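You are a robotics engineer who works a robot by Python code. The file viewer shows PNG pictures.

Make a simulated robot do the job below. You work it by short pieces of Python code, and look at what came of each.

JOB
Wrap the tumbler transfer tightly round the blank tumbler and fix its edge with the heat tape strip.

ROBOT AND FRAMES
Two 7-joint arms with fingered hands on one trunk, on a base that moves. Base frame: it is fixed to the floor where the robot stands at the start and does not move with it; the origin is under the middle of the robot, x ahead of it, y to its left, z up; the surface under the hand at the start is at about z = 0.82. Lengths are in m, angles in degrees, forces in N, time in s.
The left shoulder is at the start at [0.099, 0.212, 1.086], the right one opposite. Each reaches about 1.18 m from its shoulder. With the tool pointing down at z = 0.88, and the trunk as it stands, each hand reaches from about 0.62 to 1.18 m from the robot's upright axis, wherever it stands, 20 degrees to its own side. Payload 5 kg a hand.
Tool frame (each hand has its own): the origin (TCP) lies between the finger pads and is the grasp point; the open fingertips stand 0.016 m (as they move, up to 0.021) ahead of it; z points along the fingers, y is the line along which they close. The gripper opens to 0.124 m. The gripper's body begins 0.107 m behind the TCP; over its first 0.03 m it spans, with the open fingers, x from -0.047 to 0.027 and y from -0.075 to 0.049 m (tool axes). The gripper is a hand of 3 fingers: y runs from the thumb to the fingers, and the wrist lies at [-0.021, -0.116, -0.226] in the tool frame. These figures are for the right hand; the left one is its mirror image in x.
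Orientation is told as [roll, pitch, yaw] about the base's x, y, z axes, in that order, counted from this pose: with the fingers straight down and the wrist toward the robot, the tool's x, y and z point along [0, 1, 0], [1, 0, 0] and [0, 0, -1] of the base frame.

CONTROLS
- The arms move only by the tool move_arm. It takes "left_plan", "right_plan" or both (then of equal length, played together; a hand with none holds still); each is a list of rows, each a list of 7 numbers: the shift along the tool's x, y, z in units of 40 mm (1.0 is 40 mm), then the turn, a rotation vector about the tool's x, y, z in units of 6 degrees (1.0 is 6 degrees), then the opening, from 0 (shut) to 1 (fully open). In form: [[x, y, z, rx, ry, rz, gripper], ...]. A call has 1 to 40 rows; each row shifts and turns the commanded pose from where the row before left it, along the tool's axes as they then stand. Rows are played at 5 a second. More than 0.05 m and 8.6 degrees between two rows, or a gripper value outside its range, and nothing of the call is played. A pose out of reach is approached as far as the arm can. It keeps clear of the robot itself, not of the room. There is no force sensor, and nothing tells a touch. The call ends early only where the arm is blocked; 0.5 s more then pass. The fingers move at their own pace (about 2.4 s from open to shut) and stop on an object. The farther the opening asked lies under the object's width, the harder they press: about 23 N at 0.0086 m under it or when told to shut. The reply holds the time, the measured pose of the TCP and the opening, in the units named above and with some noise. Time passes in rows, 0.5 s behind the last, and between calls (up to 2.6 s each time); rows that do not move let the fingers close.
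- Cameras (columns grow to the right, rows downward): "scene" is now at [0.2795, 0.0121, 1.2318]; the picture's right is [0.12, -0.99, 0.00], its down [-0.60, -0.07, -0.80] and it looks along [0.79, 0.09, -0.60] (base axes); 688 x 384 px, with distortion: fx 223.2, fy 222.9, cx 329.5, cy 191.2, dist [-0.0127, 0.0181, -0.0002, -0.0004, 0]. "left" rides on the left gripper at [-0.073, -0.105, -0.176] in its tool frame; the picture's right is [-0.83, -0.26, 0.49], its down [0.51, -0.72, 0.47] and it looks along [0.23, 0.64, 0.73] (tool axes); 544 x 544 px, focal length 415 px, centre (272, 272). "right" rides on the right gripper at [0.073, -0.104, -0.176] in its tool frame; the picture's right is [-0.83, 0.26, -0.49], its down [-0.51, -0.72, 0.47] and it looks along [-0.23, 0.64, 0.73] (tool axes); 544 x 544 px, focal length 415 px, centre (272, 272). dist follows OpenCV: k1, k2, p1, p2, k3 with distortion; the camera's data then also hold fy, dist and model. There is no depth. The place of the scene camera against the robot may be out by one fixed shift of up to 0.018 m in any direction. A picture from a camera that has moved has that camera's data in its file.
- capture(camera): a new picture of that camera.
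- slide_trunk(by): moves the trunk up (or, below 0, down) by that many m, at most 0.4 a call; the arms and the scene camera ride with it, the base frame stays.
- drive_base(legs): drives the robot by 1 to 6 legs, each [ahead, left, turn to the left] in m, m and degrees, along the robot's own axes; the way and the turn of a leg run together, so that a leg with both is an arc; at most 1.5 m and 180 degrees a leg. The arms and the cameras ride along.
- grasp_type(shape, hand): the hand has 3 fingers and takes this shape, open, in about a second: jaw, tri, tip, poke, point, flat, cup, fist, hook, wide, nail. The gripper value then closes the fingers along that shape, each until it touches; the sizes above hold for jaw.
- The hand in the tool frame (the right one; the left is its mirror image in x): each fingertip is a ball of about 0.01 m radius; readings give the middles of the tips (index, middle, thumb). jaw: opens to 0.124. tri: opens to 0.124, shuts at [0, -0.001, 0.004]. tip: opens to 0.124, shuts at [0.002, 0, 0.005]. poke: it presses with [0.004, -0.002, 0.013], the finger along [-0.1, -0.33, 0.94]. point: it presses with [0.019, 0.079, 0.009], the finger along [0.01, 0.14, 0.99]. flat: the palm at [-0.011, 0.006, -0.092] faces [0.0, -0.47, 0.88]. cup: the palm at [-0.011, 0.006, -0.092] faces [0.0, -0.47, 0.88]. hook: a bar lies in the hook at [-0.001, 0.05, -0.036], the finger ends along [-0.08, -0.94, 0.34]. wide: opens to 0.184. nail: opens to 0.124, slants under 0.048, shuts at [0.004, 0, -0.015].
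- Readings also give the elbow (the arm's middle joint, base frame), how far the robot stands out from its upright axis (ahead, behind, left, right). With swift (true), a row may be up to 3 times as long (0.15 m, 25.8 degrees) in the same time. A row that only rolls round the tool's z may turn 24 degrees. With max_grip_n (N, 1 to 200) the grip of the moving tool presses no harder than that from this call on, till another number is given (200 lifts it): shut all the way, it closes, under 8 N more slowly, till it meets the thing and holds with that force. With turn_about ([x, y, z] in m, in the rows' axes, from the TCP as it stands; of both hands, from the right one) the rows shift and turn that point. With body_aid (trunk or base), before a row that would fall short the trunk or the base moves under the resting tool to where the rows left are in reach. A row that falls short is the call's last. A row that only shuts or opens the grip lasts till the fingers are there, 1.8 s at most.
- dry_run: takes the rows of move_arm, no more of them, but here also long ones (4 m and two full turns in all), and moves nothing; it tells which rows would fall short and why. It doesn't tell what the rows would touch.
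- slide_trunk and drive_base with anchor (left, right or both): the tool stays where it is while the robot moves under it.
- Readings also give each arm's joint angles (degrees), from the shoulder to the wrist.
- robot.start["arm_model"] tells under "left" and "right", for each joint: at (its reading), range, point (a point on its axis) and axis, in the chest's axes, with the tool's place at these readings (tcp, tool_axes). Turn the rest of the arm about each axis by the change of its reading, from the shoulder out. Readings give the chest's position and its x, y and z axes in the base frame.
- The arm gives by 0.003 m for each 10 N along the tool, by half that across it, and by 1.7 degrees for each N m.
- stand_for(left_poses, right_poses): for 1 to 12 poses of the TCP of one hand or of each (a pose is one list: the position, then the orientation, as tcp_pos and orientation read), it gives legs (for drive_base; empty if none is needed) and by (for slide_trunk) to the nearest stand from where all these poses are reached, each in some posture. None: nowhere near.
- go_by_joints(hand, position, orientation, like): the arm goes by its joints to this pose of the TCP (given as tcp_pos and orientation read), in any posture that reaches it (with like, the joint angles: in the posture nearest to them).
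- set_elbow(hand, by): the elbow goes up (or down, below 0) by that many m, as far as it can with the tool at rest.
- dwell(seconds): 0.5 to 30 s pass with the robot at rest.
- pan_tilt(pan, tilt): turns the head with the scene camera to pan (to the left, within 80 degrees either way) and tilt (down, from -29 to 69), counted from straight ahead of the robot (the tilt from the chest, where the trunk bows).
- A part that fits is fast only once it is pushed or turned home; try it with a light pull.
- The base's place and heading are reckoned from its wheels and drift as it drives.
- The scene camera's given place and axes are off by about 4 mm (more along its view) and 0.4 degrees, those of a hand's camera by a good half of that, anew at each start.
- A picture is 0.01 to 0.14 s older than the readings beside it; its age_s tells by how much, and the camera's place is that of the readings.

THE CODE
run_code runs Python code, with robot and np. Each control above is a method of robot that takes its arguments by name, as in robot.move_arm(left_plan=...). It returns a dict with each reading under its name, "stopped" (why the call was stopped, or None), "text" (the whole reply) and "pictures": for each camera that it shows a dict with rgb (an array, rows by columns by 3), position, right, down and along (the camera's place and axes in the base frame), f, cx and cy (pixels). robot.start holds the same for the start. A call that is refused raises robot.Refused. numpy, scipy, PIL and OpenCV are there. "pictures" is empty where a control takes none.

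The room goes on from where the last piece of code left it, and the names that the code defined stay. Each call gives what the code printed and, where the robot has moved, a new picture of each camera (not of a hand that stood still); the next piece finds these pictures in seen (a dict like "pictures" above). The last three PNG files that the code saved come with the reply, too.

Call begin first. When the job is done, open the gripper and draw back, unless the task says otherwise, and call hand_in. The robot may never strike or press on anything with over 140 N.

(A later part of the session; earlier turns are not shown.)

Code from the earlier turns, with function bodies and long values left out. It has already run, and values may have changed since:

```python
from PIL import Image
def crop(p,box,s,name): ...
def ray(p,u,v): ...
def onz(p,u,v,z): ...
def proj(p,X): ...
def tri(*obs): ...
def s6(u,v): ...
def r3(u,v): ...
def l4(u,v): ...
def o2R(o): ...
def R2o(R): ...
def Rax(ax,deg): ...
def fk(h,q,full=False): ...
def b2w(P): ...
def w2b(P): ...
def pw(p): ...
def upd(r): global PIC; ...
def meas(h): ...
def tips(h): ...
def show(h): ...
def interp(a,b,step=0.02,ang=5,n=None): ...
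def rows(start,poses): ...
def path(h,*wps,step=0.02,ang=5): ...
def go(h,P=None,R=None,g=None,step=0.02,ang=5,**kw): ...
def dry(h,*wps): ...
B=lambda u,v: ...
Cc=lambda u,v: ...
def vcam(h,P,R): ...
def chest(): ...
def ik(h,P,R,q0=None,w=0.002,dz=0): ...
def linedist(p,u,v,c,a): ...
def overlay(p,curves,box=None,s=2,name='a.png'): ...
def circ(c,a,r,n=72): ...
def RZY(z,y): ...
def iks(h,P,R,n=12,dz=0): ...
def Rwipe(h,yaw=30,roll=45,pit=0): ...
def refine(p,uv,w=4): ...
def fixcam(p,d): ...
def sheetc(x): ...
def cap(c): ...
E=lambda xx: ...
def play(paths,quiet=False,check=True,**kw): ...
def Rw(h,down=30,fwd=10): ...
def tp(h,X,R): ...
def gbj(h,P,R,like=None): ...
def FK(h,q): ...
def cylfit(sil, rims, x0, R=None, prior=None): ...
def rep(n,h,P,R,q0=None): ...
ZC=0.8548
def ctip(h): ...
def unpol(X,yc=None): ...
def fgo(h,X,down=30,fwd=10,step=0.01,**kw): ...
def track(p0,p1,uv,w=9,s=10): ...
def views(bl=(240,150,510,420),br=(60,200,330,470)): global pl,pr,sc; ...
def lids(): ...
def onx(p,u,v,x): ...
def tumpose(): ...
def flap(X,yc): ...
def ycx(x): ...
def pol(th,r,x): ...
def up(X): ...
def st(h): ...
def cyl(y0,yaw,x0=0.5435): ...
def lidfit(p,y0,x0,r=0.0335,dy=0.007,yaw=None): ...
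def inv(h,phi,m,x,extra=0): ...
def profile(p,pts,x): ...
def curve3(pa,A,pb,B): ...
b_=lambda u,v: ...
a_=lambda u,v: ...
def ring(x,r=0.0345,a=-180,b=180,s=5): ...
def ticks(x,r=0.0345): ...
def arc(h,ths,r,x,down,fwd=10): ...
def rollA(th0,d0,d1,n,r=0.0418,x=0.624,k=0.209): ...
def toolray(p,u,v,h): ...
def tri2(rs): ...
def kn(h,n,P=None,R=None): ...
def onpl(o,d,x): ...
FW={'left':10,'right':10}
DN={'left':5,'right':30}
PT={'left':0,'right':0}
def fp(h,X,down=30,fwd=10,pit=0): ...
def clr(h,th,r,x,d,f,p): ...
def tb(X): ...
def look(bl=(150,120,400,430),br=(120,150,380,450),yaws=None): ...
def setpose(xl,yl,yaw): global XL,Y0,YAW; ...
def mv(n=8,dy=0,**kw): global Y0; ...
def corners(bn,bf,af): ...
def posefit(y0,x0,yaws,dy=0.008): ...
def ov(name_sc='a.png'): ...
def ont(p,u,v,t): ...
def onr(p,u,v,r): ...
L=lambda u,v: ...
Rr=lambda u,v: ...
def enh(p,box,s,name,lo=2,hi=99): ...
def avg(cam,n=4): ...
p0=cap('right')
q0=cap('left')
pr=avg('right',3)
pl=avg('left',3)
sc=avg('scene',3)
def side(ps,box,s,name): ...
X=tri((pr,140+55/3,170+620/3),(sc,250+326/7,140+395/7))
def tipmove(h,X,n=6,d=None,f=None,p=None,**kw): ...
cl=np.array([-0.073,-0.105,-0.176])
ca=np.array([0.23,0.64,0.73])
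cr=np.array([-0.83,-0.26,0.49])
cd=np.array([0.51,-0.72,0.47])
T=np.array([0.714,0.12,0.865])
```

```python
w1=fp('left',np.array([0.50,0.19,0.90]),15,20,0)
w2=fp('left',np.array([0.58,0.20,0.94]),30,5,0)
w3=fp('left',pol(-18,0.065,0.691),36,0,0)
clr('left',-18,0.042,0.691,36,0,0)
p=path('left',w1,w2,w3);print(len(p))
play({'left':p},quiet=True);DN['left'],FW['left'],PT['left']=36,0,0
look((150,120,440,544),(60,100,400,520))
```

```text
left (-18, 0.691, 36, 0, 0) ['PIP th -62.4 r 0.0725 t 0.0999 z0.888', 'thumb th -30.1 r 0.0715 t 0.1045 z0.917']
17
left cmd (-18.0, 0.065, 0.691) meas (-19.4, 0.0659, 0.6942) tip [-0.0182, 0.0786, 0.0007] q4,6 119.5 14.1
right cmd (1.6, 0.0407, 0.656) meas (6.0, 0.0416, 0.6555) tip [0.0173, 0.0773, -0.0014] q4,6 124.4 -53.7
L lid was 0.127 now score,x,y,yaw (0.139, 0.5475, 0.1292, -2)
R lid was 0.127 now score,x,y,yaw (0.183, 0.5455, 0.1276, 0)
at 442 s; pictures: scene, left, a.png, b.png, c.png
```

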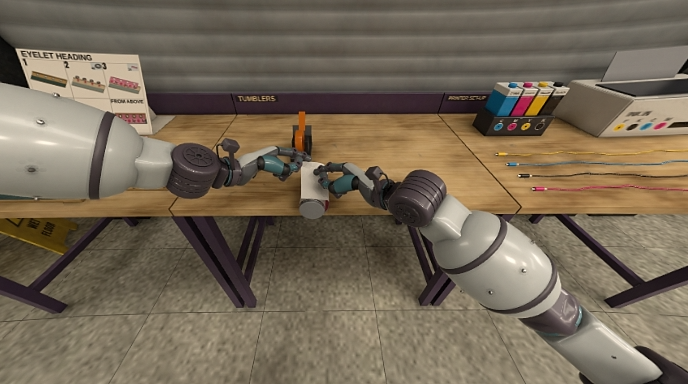

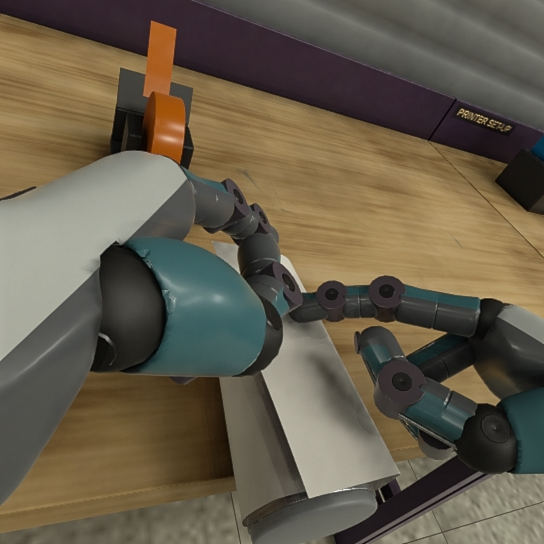

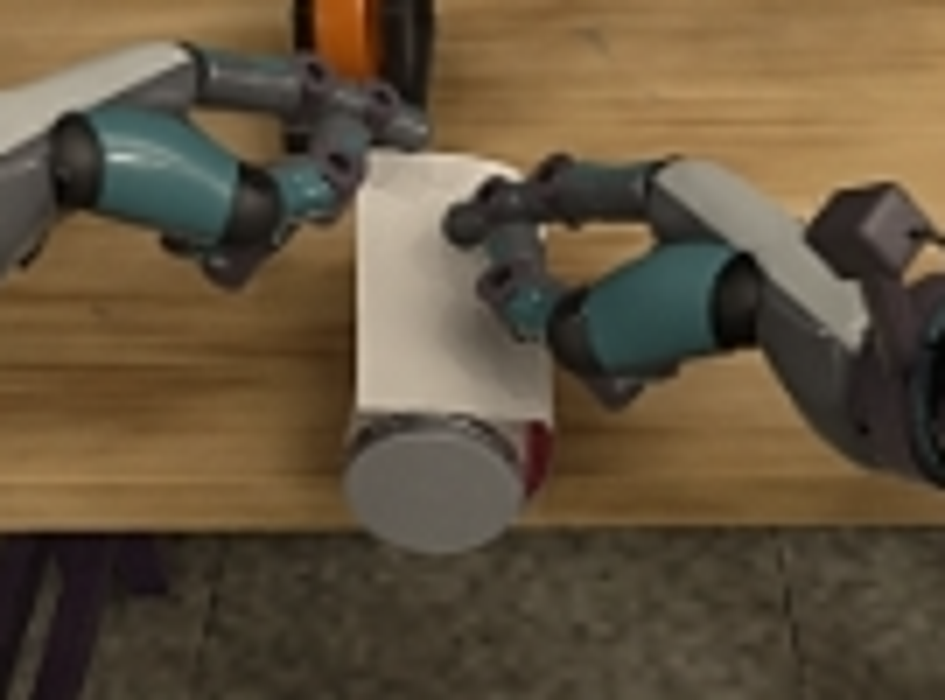

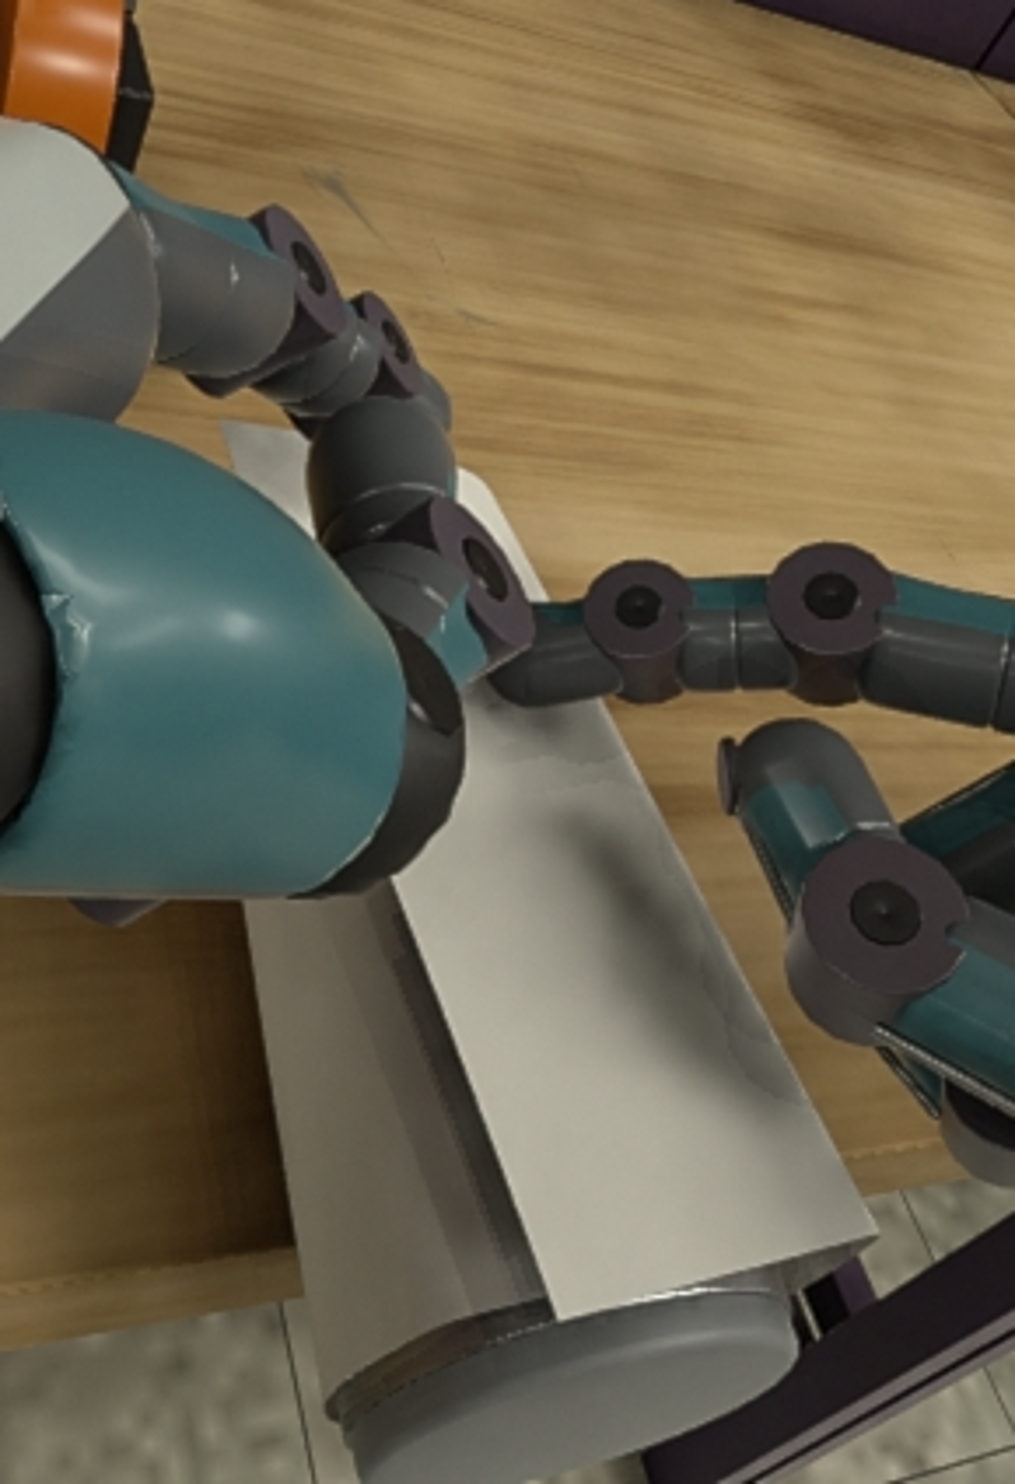

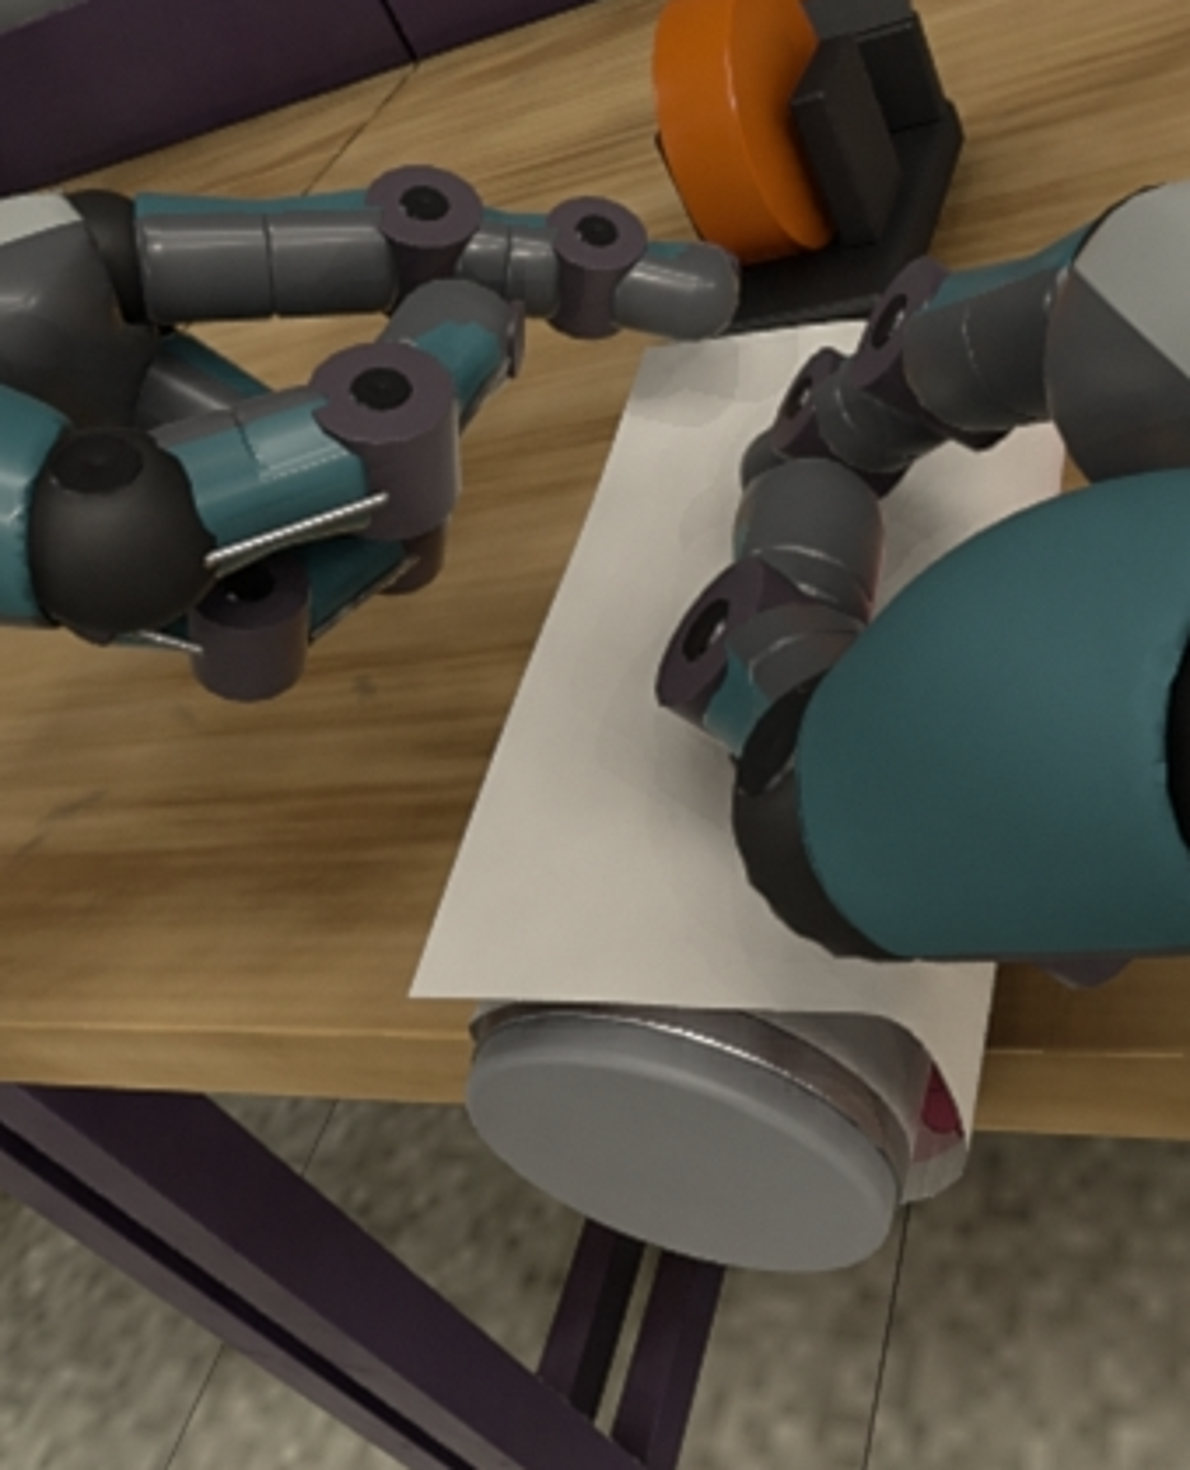

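```python
def sil(p,u,v,sgn,R_=0.035):
    o,d=ray(p,u,v);n=np.array([0,d[2],-d[1]]);n/=np.linalg.norm(n)
    if n[1]*sgn<0:n=-n
    y=o[1]+(n[2]*(o[2]-ZC)-R_)/n[1]
    c=np.array([0,y,ZC]);s=((c-o)[1:]@d[1:])/(d[1:]@d[1:]);return round((o+s*d)[0],3),round(y,4)
for u,v in [(245,910),(272,1100),(305,1340)]: print('L',sil(pl,150+u/3.5,120+v/3.5,1))
for u,v in [(357,260),(352,400),(348,445)]: print('S',sil(sc,250+u/7,140+v/7,1))
for u,v in [(552,250),(553,400)]: print('S right',sil(sc,250+u/7,140+v/7,-1))
for u,v in [(1063,440),(995,970)]: print('R right',sil(pr,60+u/3.5,100+v/3.5,-1))
Bn=tri((pl,150+555/3.5,120+1318/3.5),(pr,60+410/3.5,100+995/3.5));Bf=tri((pl,150+218/3.5,120+422/3.5),(pr,60+645/3.5,100+350/3.5))
print(Bn,tb(Bn[0]));print(Bf,tb(Bf[0]))
print(tips('right')[0])
```

```text
L (np.float64(0.643), np.float64(0.1261))
L (np.float64(0.607), np.float64(0.1283))
L (np.float64(0.57), np.float64(0.1308))
S (np.float64(0.68), np.float64(0.135))
S (np.float64(0.593), np.float64(0.1296))
S (np.float64(0.568), np.float64(0.129))
S right (np.float64(0.694), np.float64(0.1201))
S right (np.float64(0.598), np.float64(0.1205))
R right (np.float64(0.724), np.float64(0.1238))
R right (np.float64(0.588), np.float64(0.1219))
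(array([0.5509, 0.1536, 0.897 ]), [0.0015, 0.0015]) th -32.4 r 0.0500 t 0.0044 | flat(B) -46.1 flat(A) -18.7
(array([0.711 , 0.1685, 0.8977]), [0.0022, 0.0022]) th -47.8 r 0.0638 t 0.1640 | flat(B) -79.7 flat(A) -15.9
[0.6555 0.1188 0.8961]
at 442 s; pictures: none, as the robot has not moved
```

```python
setpose(0.546,0.128,-1.5)
mv(4,left=(-13,0.048,0.690))
mv(4,left=(-13,0.0412,0.690))
look((150,120,440,544),(60,100,400,520))
```

```text
left cmd (-13.0, 0.0412, 0.69) meas (-16.7, 0.0429, 0.692) tip [-0.0198, 0.0786, -0.0002] q4,6 119.2 16.6
right cmd (4.4, 0.0408, 0.656) meas (7.0, 0.0414, 0.6552) tip [0.0177, 0.0769, -0.0001] q4,6 124.4 -53.7
L lid was 0.128 now score,x,y,yaw (0.12, 0.5485, 0.131, -3.5)
R lid was 0.128 now score,x,y,yaw (0.182, 0.5455, 0.1274, 0.5)
at 444 s; pictures: scene, right, left, a.png, b.png, c.png
```

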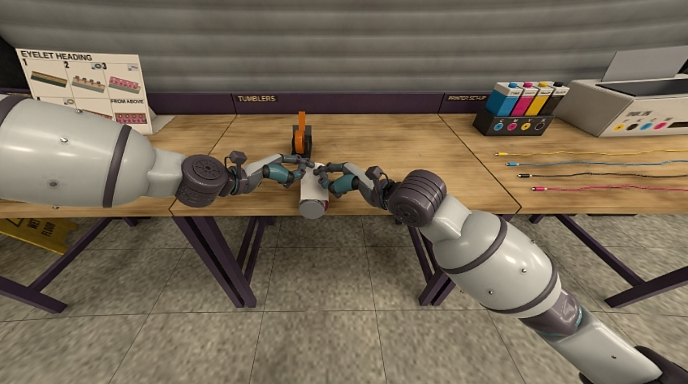

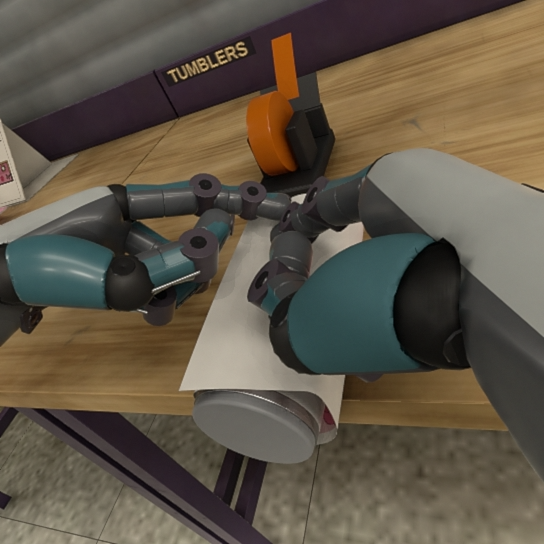

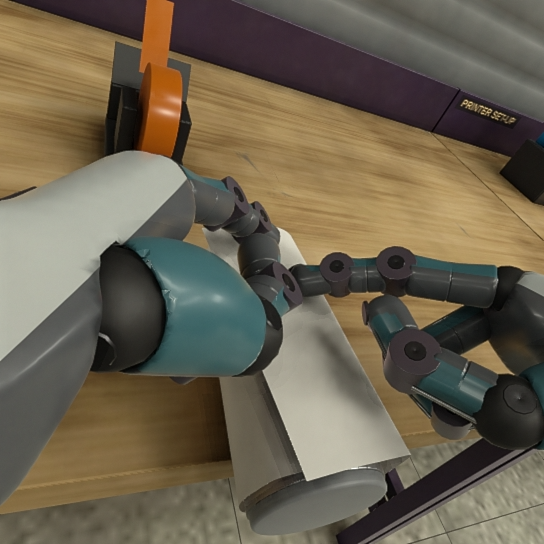

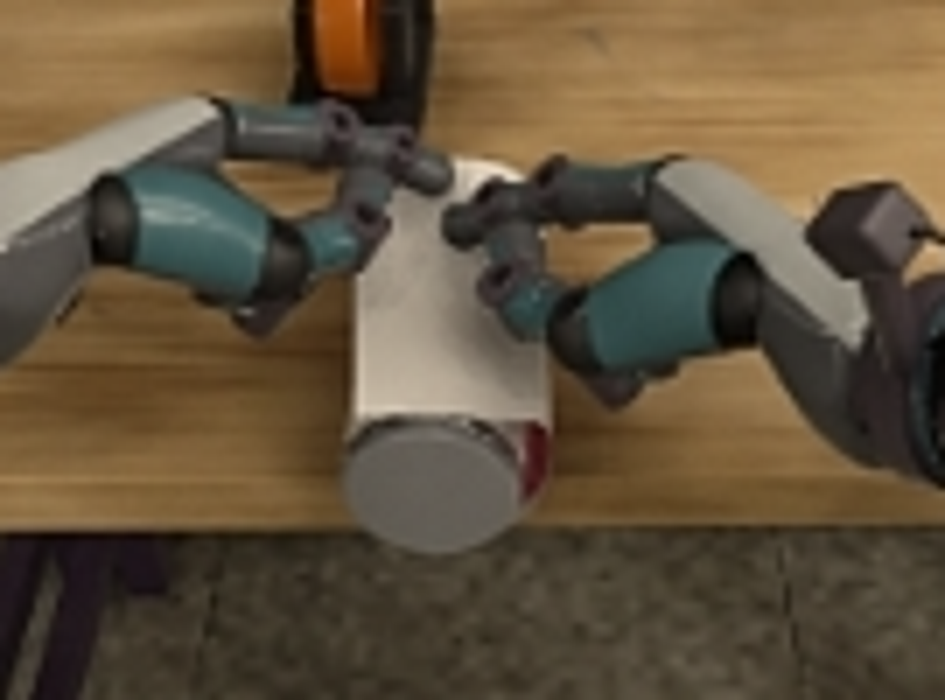

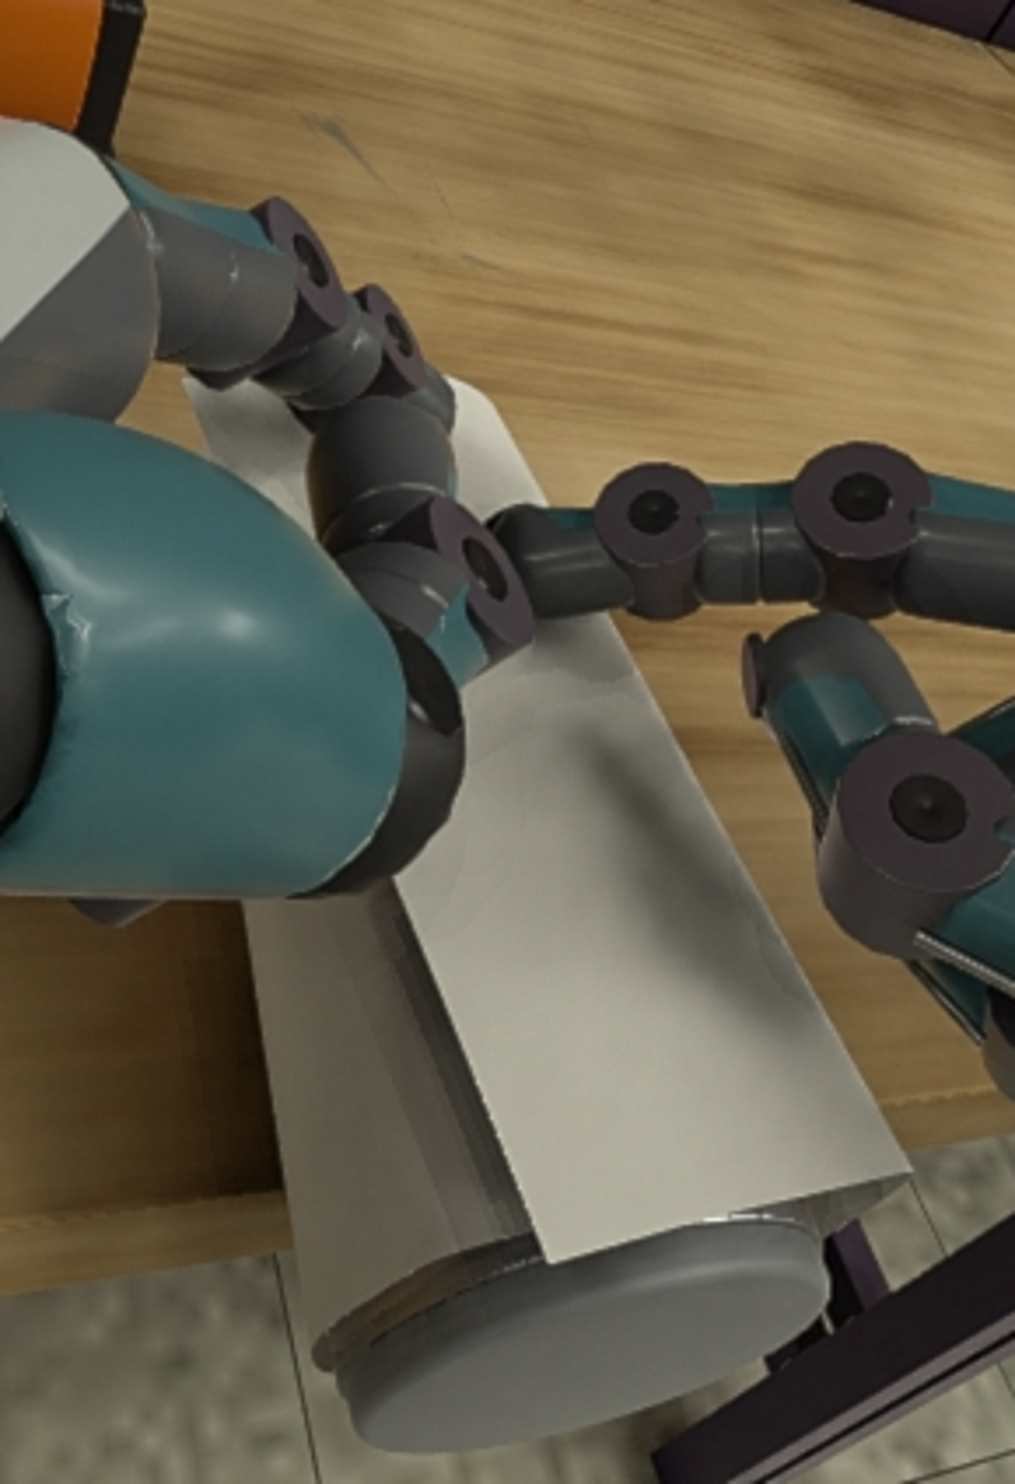

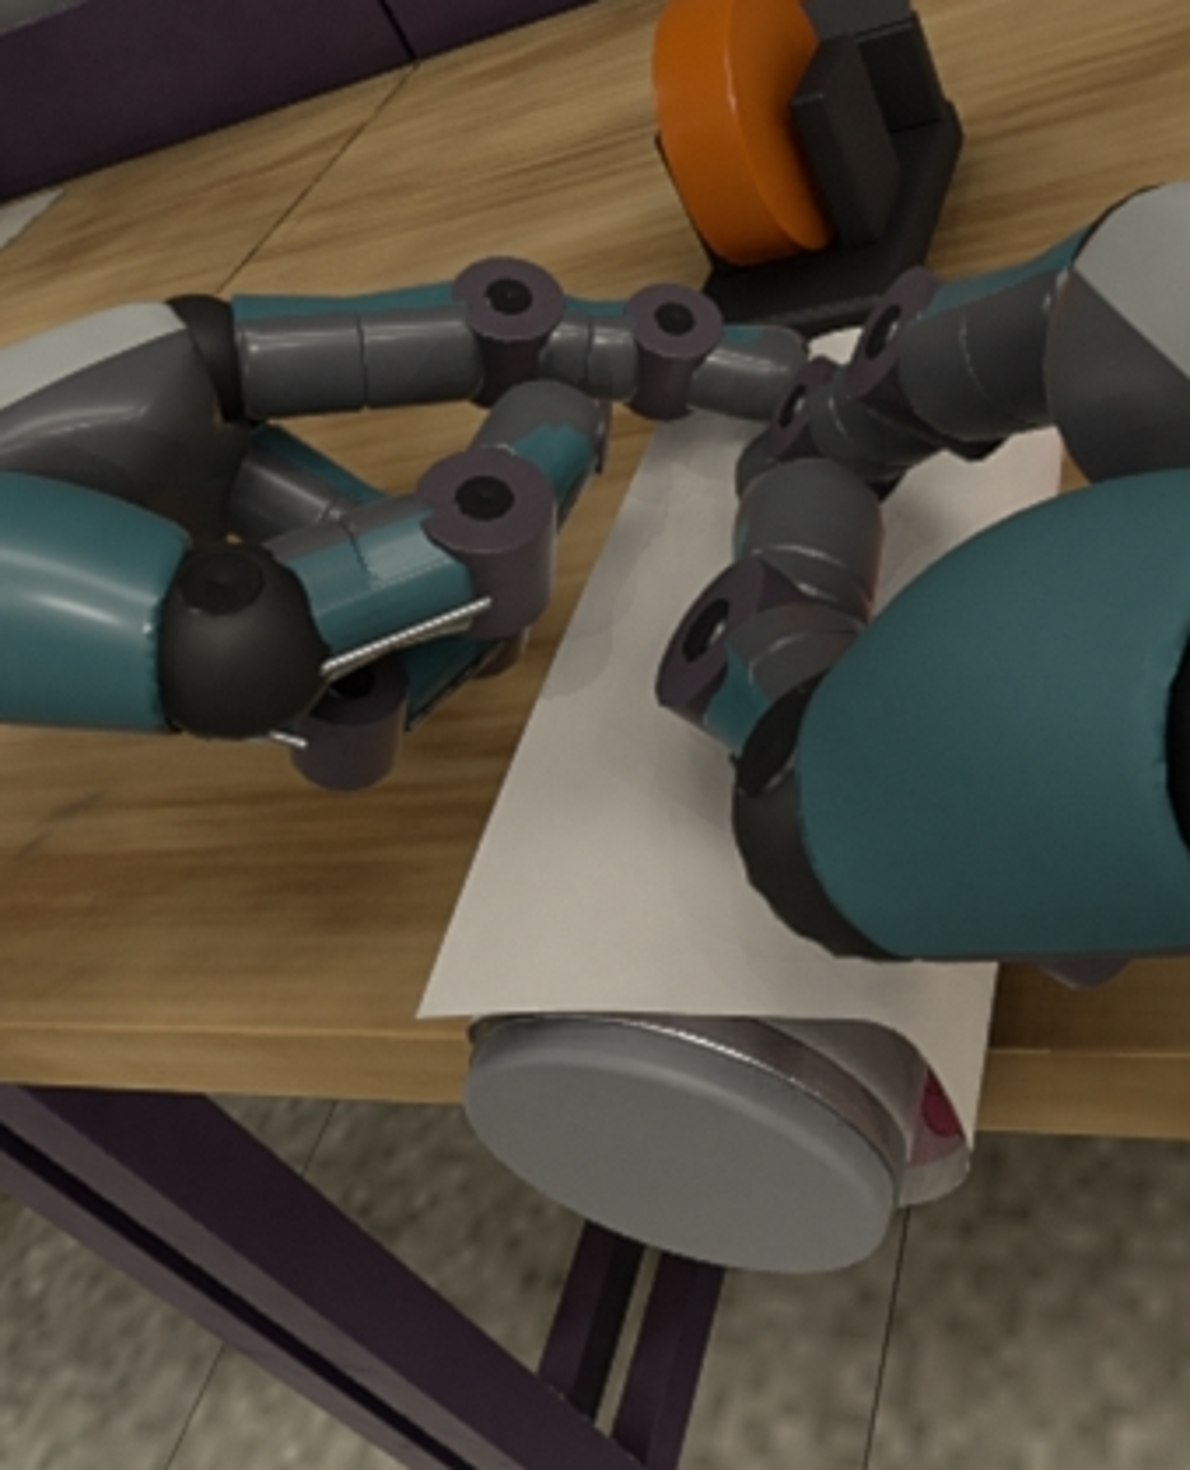

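```python
mv(3,left=(-9,0.0405,0.690),right=(8,0.0412,0.656))
mv(4,right=(10,0.052,0.652))
mv(5,right=(22,0.058,0.620))
look((150,120,440,544),(60,60,420,480))
```

```text
left cmd (-9.0, 0.0405, 0.69) meas (-11.8, 0.0417, 0.6918) tip [-0.0188, 0.0773, 0.0002] q4,6 119.3 17.2
right cmd (22.0, 0.058, 0.62) meas (22.3, 0.0581, 0.621) tip [0.0192, 0.0784, -0.0003] q4,6 130.0 -55.4
L lid was 0.128 now score,x,y,yaw (0.134, 0.548, 0.1278, -3.5)
R lid was 0.128 now score,x,y,yaw (0.187, 0.5455, 0.1278, -1.5)
at 448 s; pictures: scene, right, left, a.png, b.png, c.png
```

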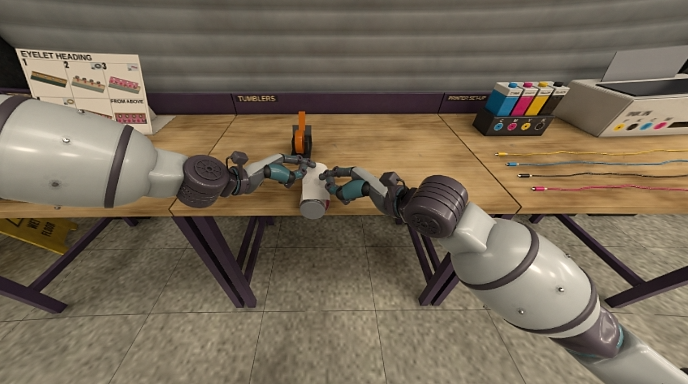

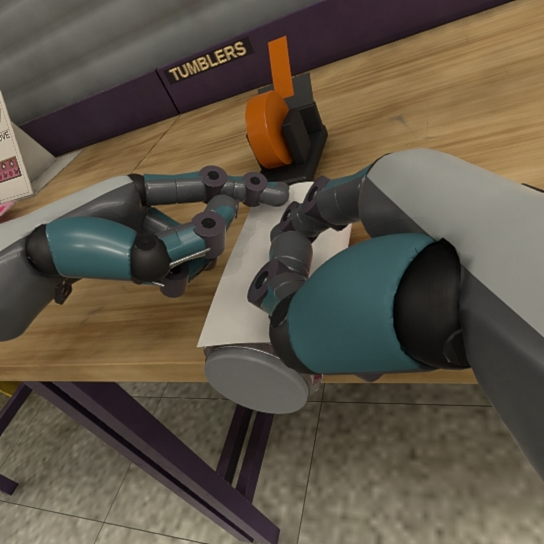

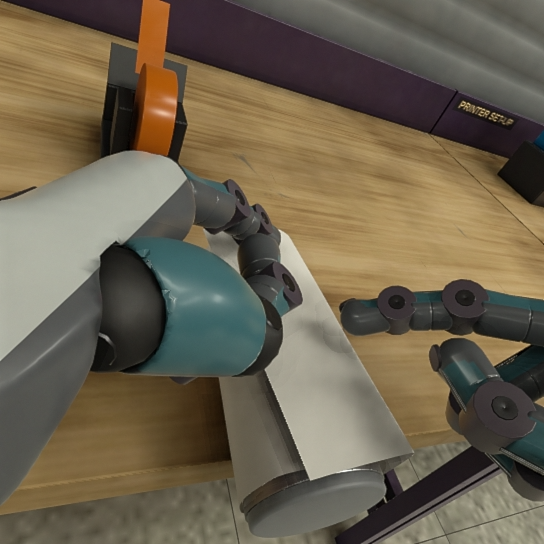

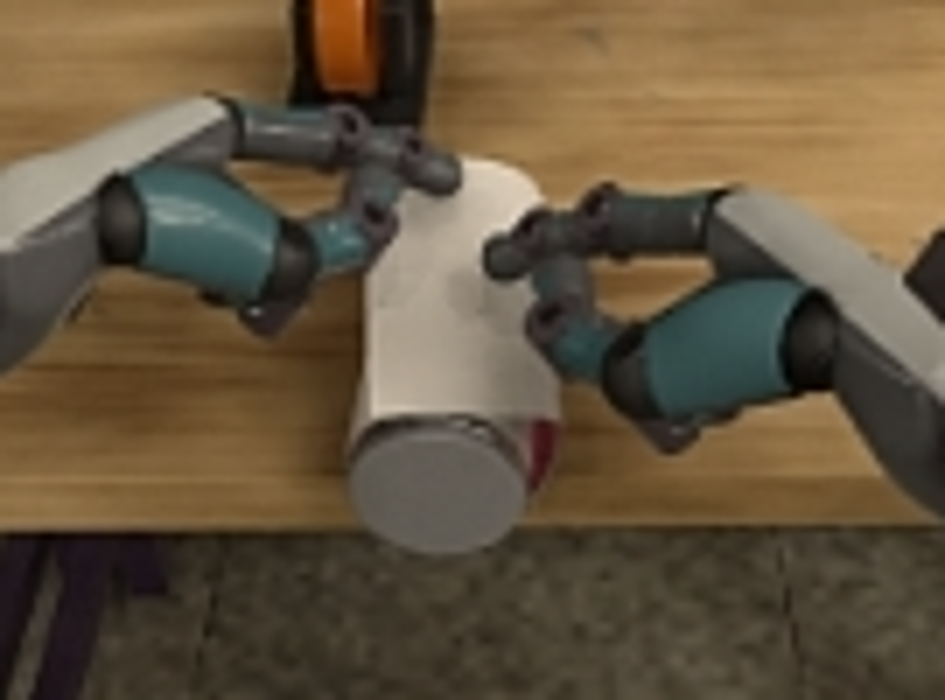

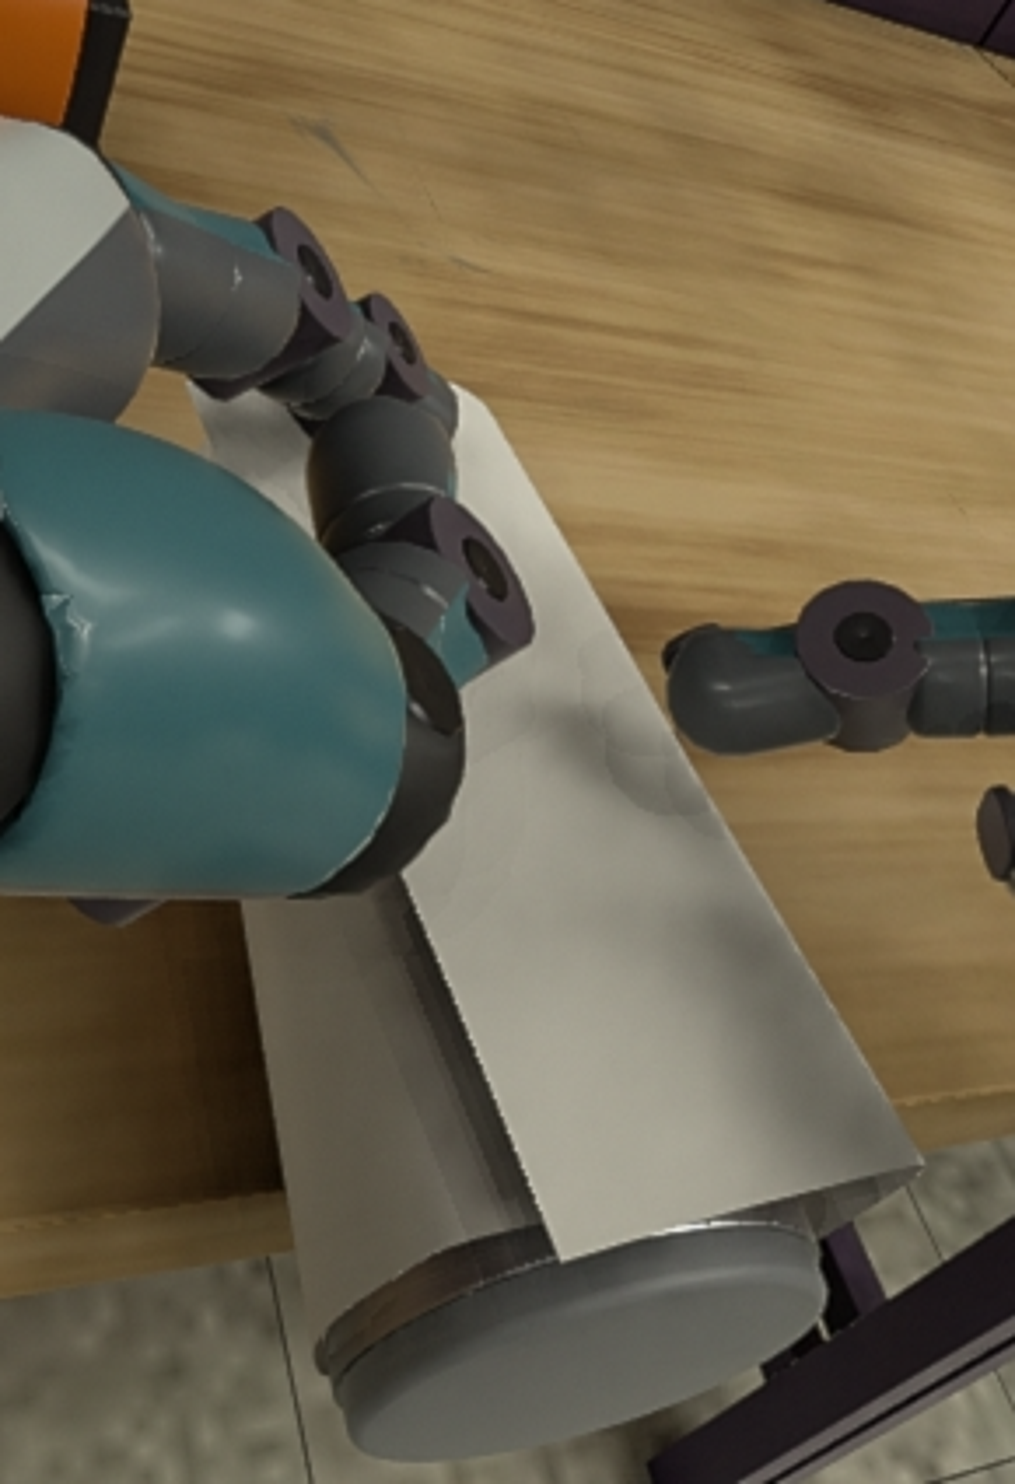

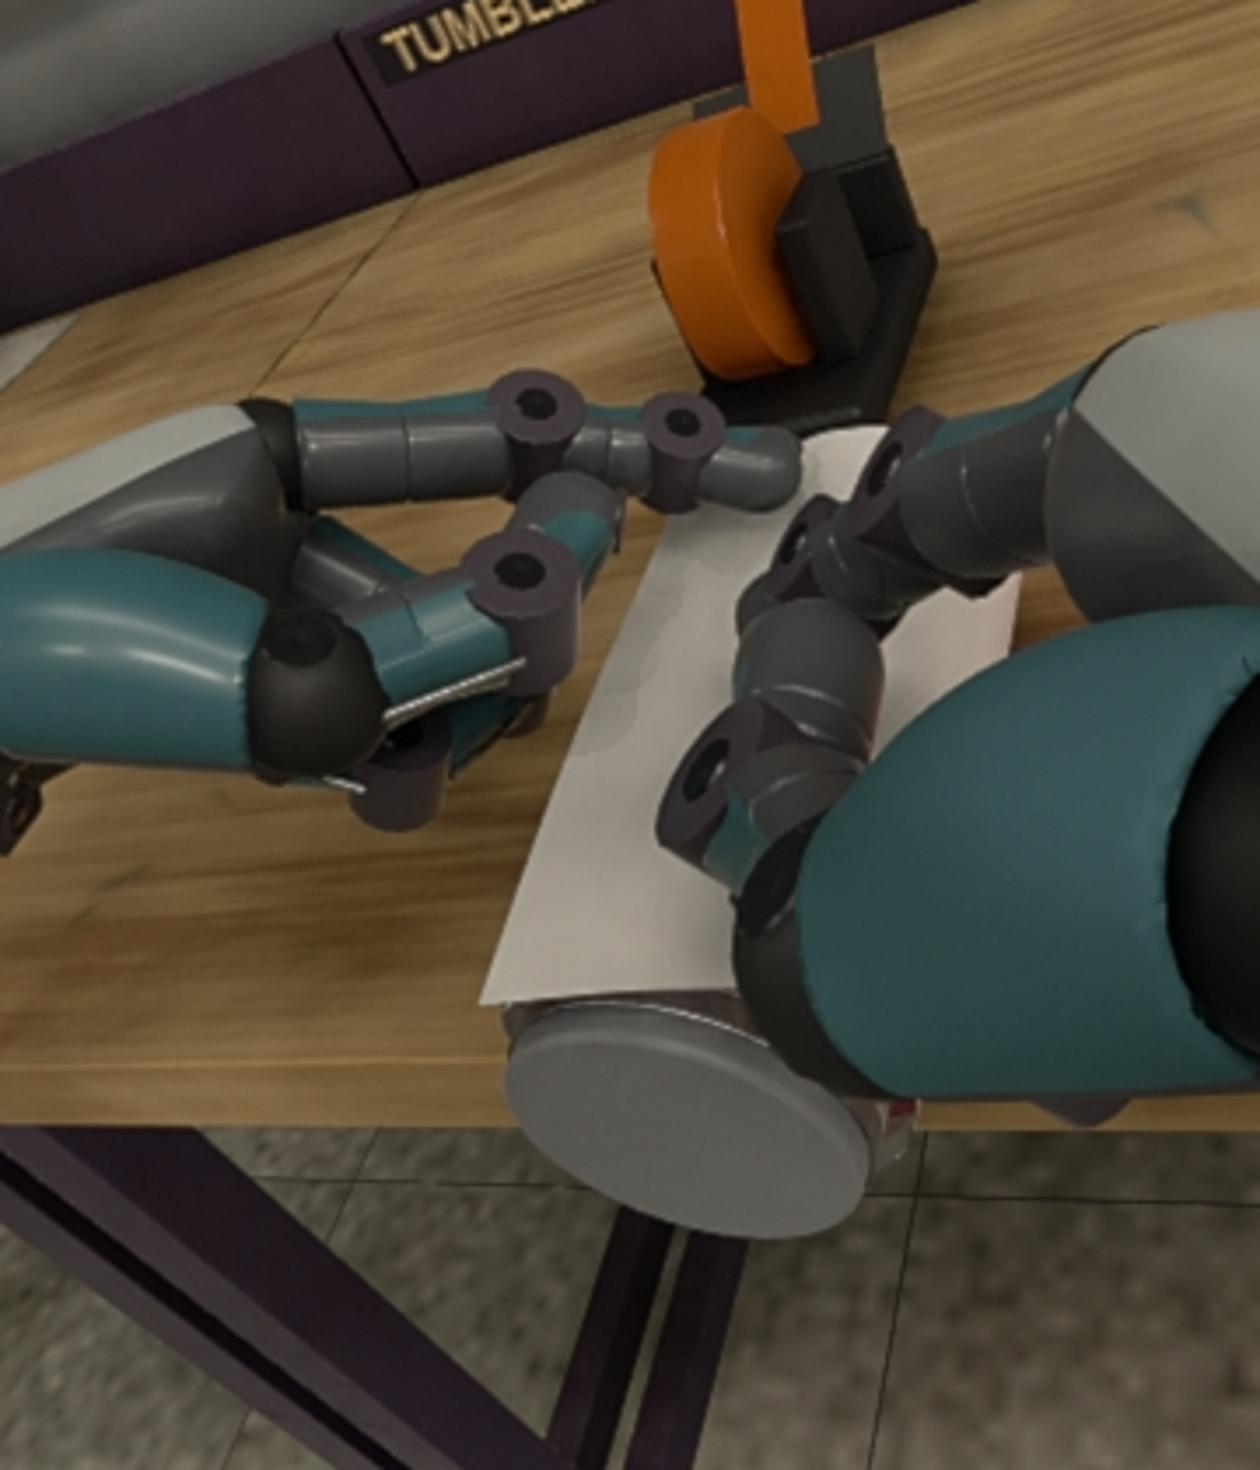

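```python
setpose(0.5465,0.1278,-2)
clr('right',48,0.043,0.612,36,2,0)
mv(4,right=(52,0.058,0.612))
mv(6,right=(44,0.0435,0.612))
mv(5,right=(32,0.0428,0.612))
look((150,120,440,544),(60,60,420,480))
```

```text
right (48, 0.612, 36, 2, 0) ['PIP th 75.8 r 0.0877 t 0.0235 z0.876', 'thumb th 48.5 r 0.0753 t 0.0263 z0.905']
left cmd (-11.0, 0.0408, 0.69) meas (-12.6, 0.042, 0.6921) tip [-0.0189, 0.0776, 0.0013] q4,6 119.4 17.3
right cmd (32.0, 0.0428, 0.612) meas (33.4, 0.0443, 0.6114) tip [0.0192, 0.0784, -0.0003] q4,6 130.4 -53.6
L lid was 0.1278 now score,x,y,yaw (0.124, 0.548, 0.128, -4)
R lid was 0.1278 now score,x,y,yaw (0.164, 0.547, 0.1276, -2)
at 452 s; pictures: scene, right, a.png, b.png, c.png
```

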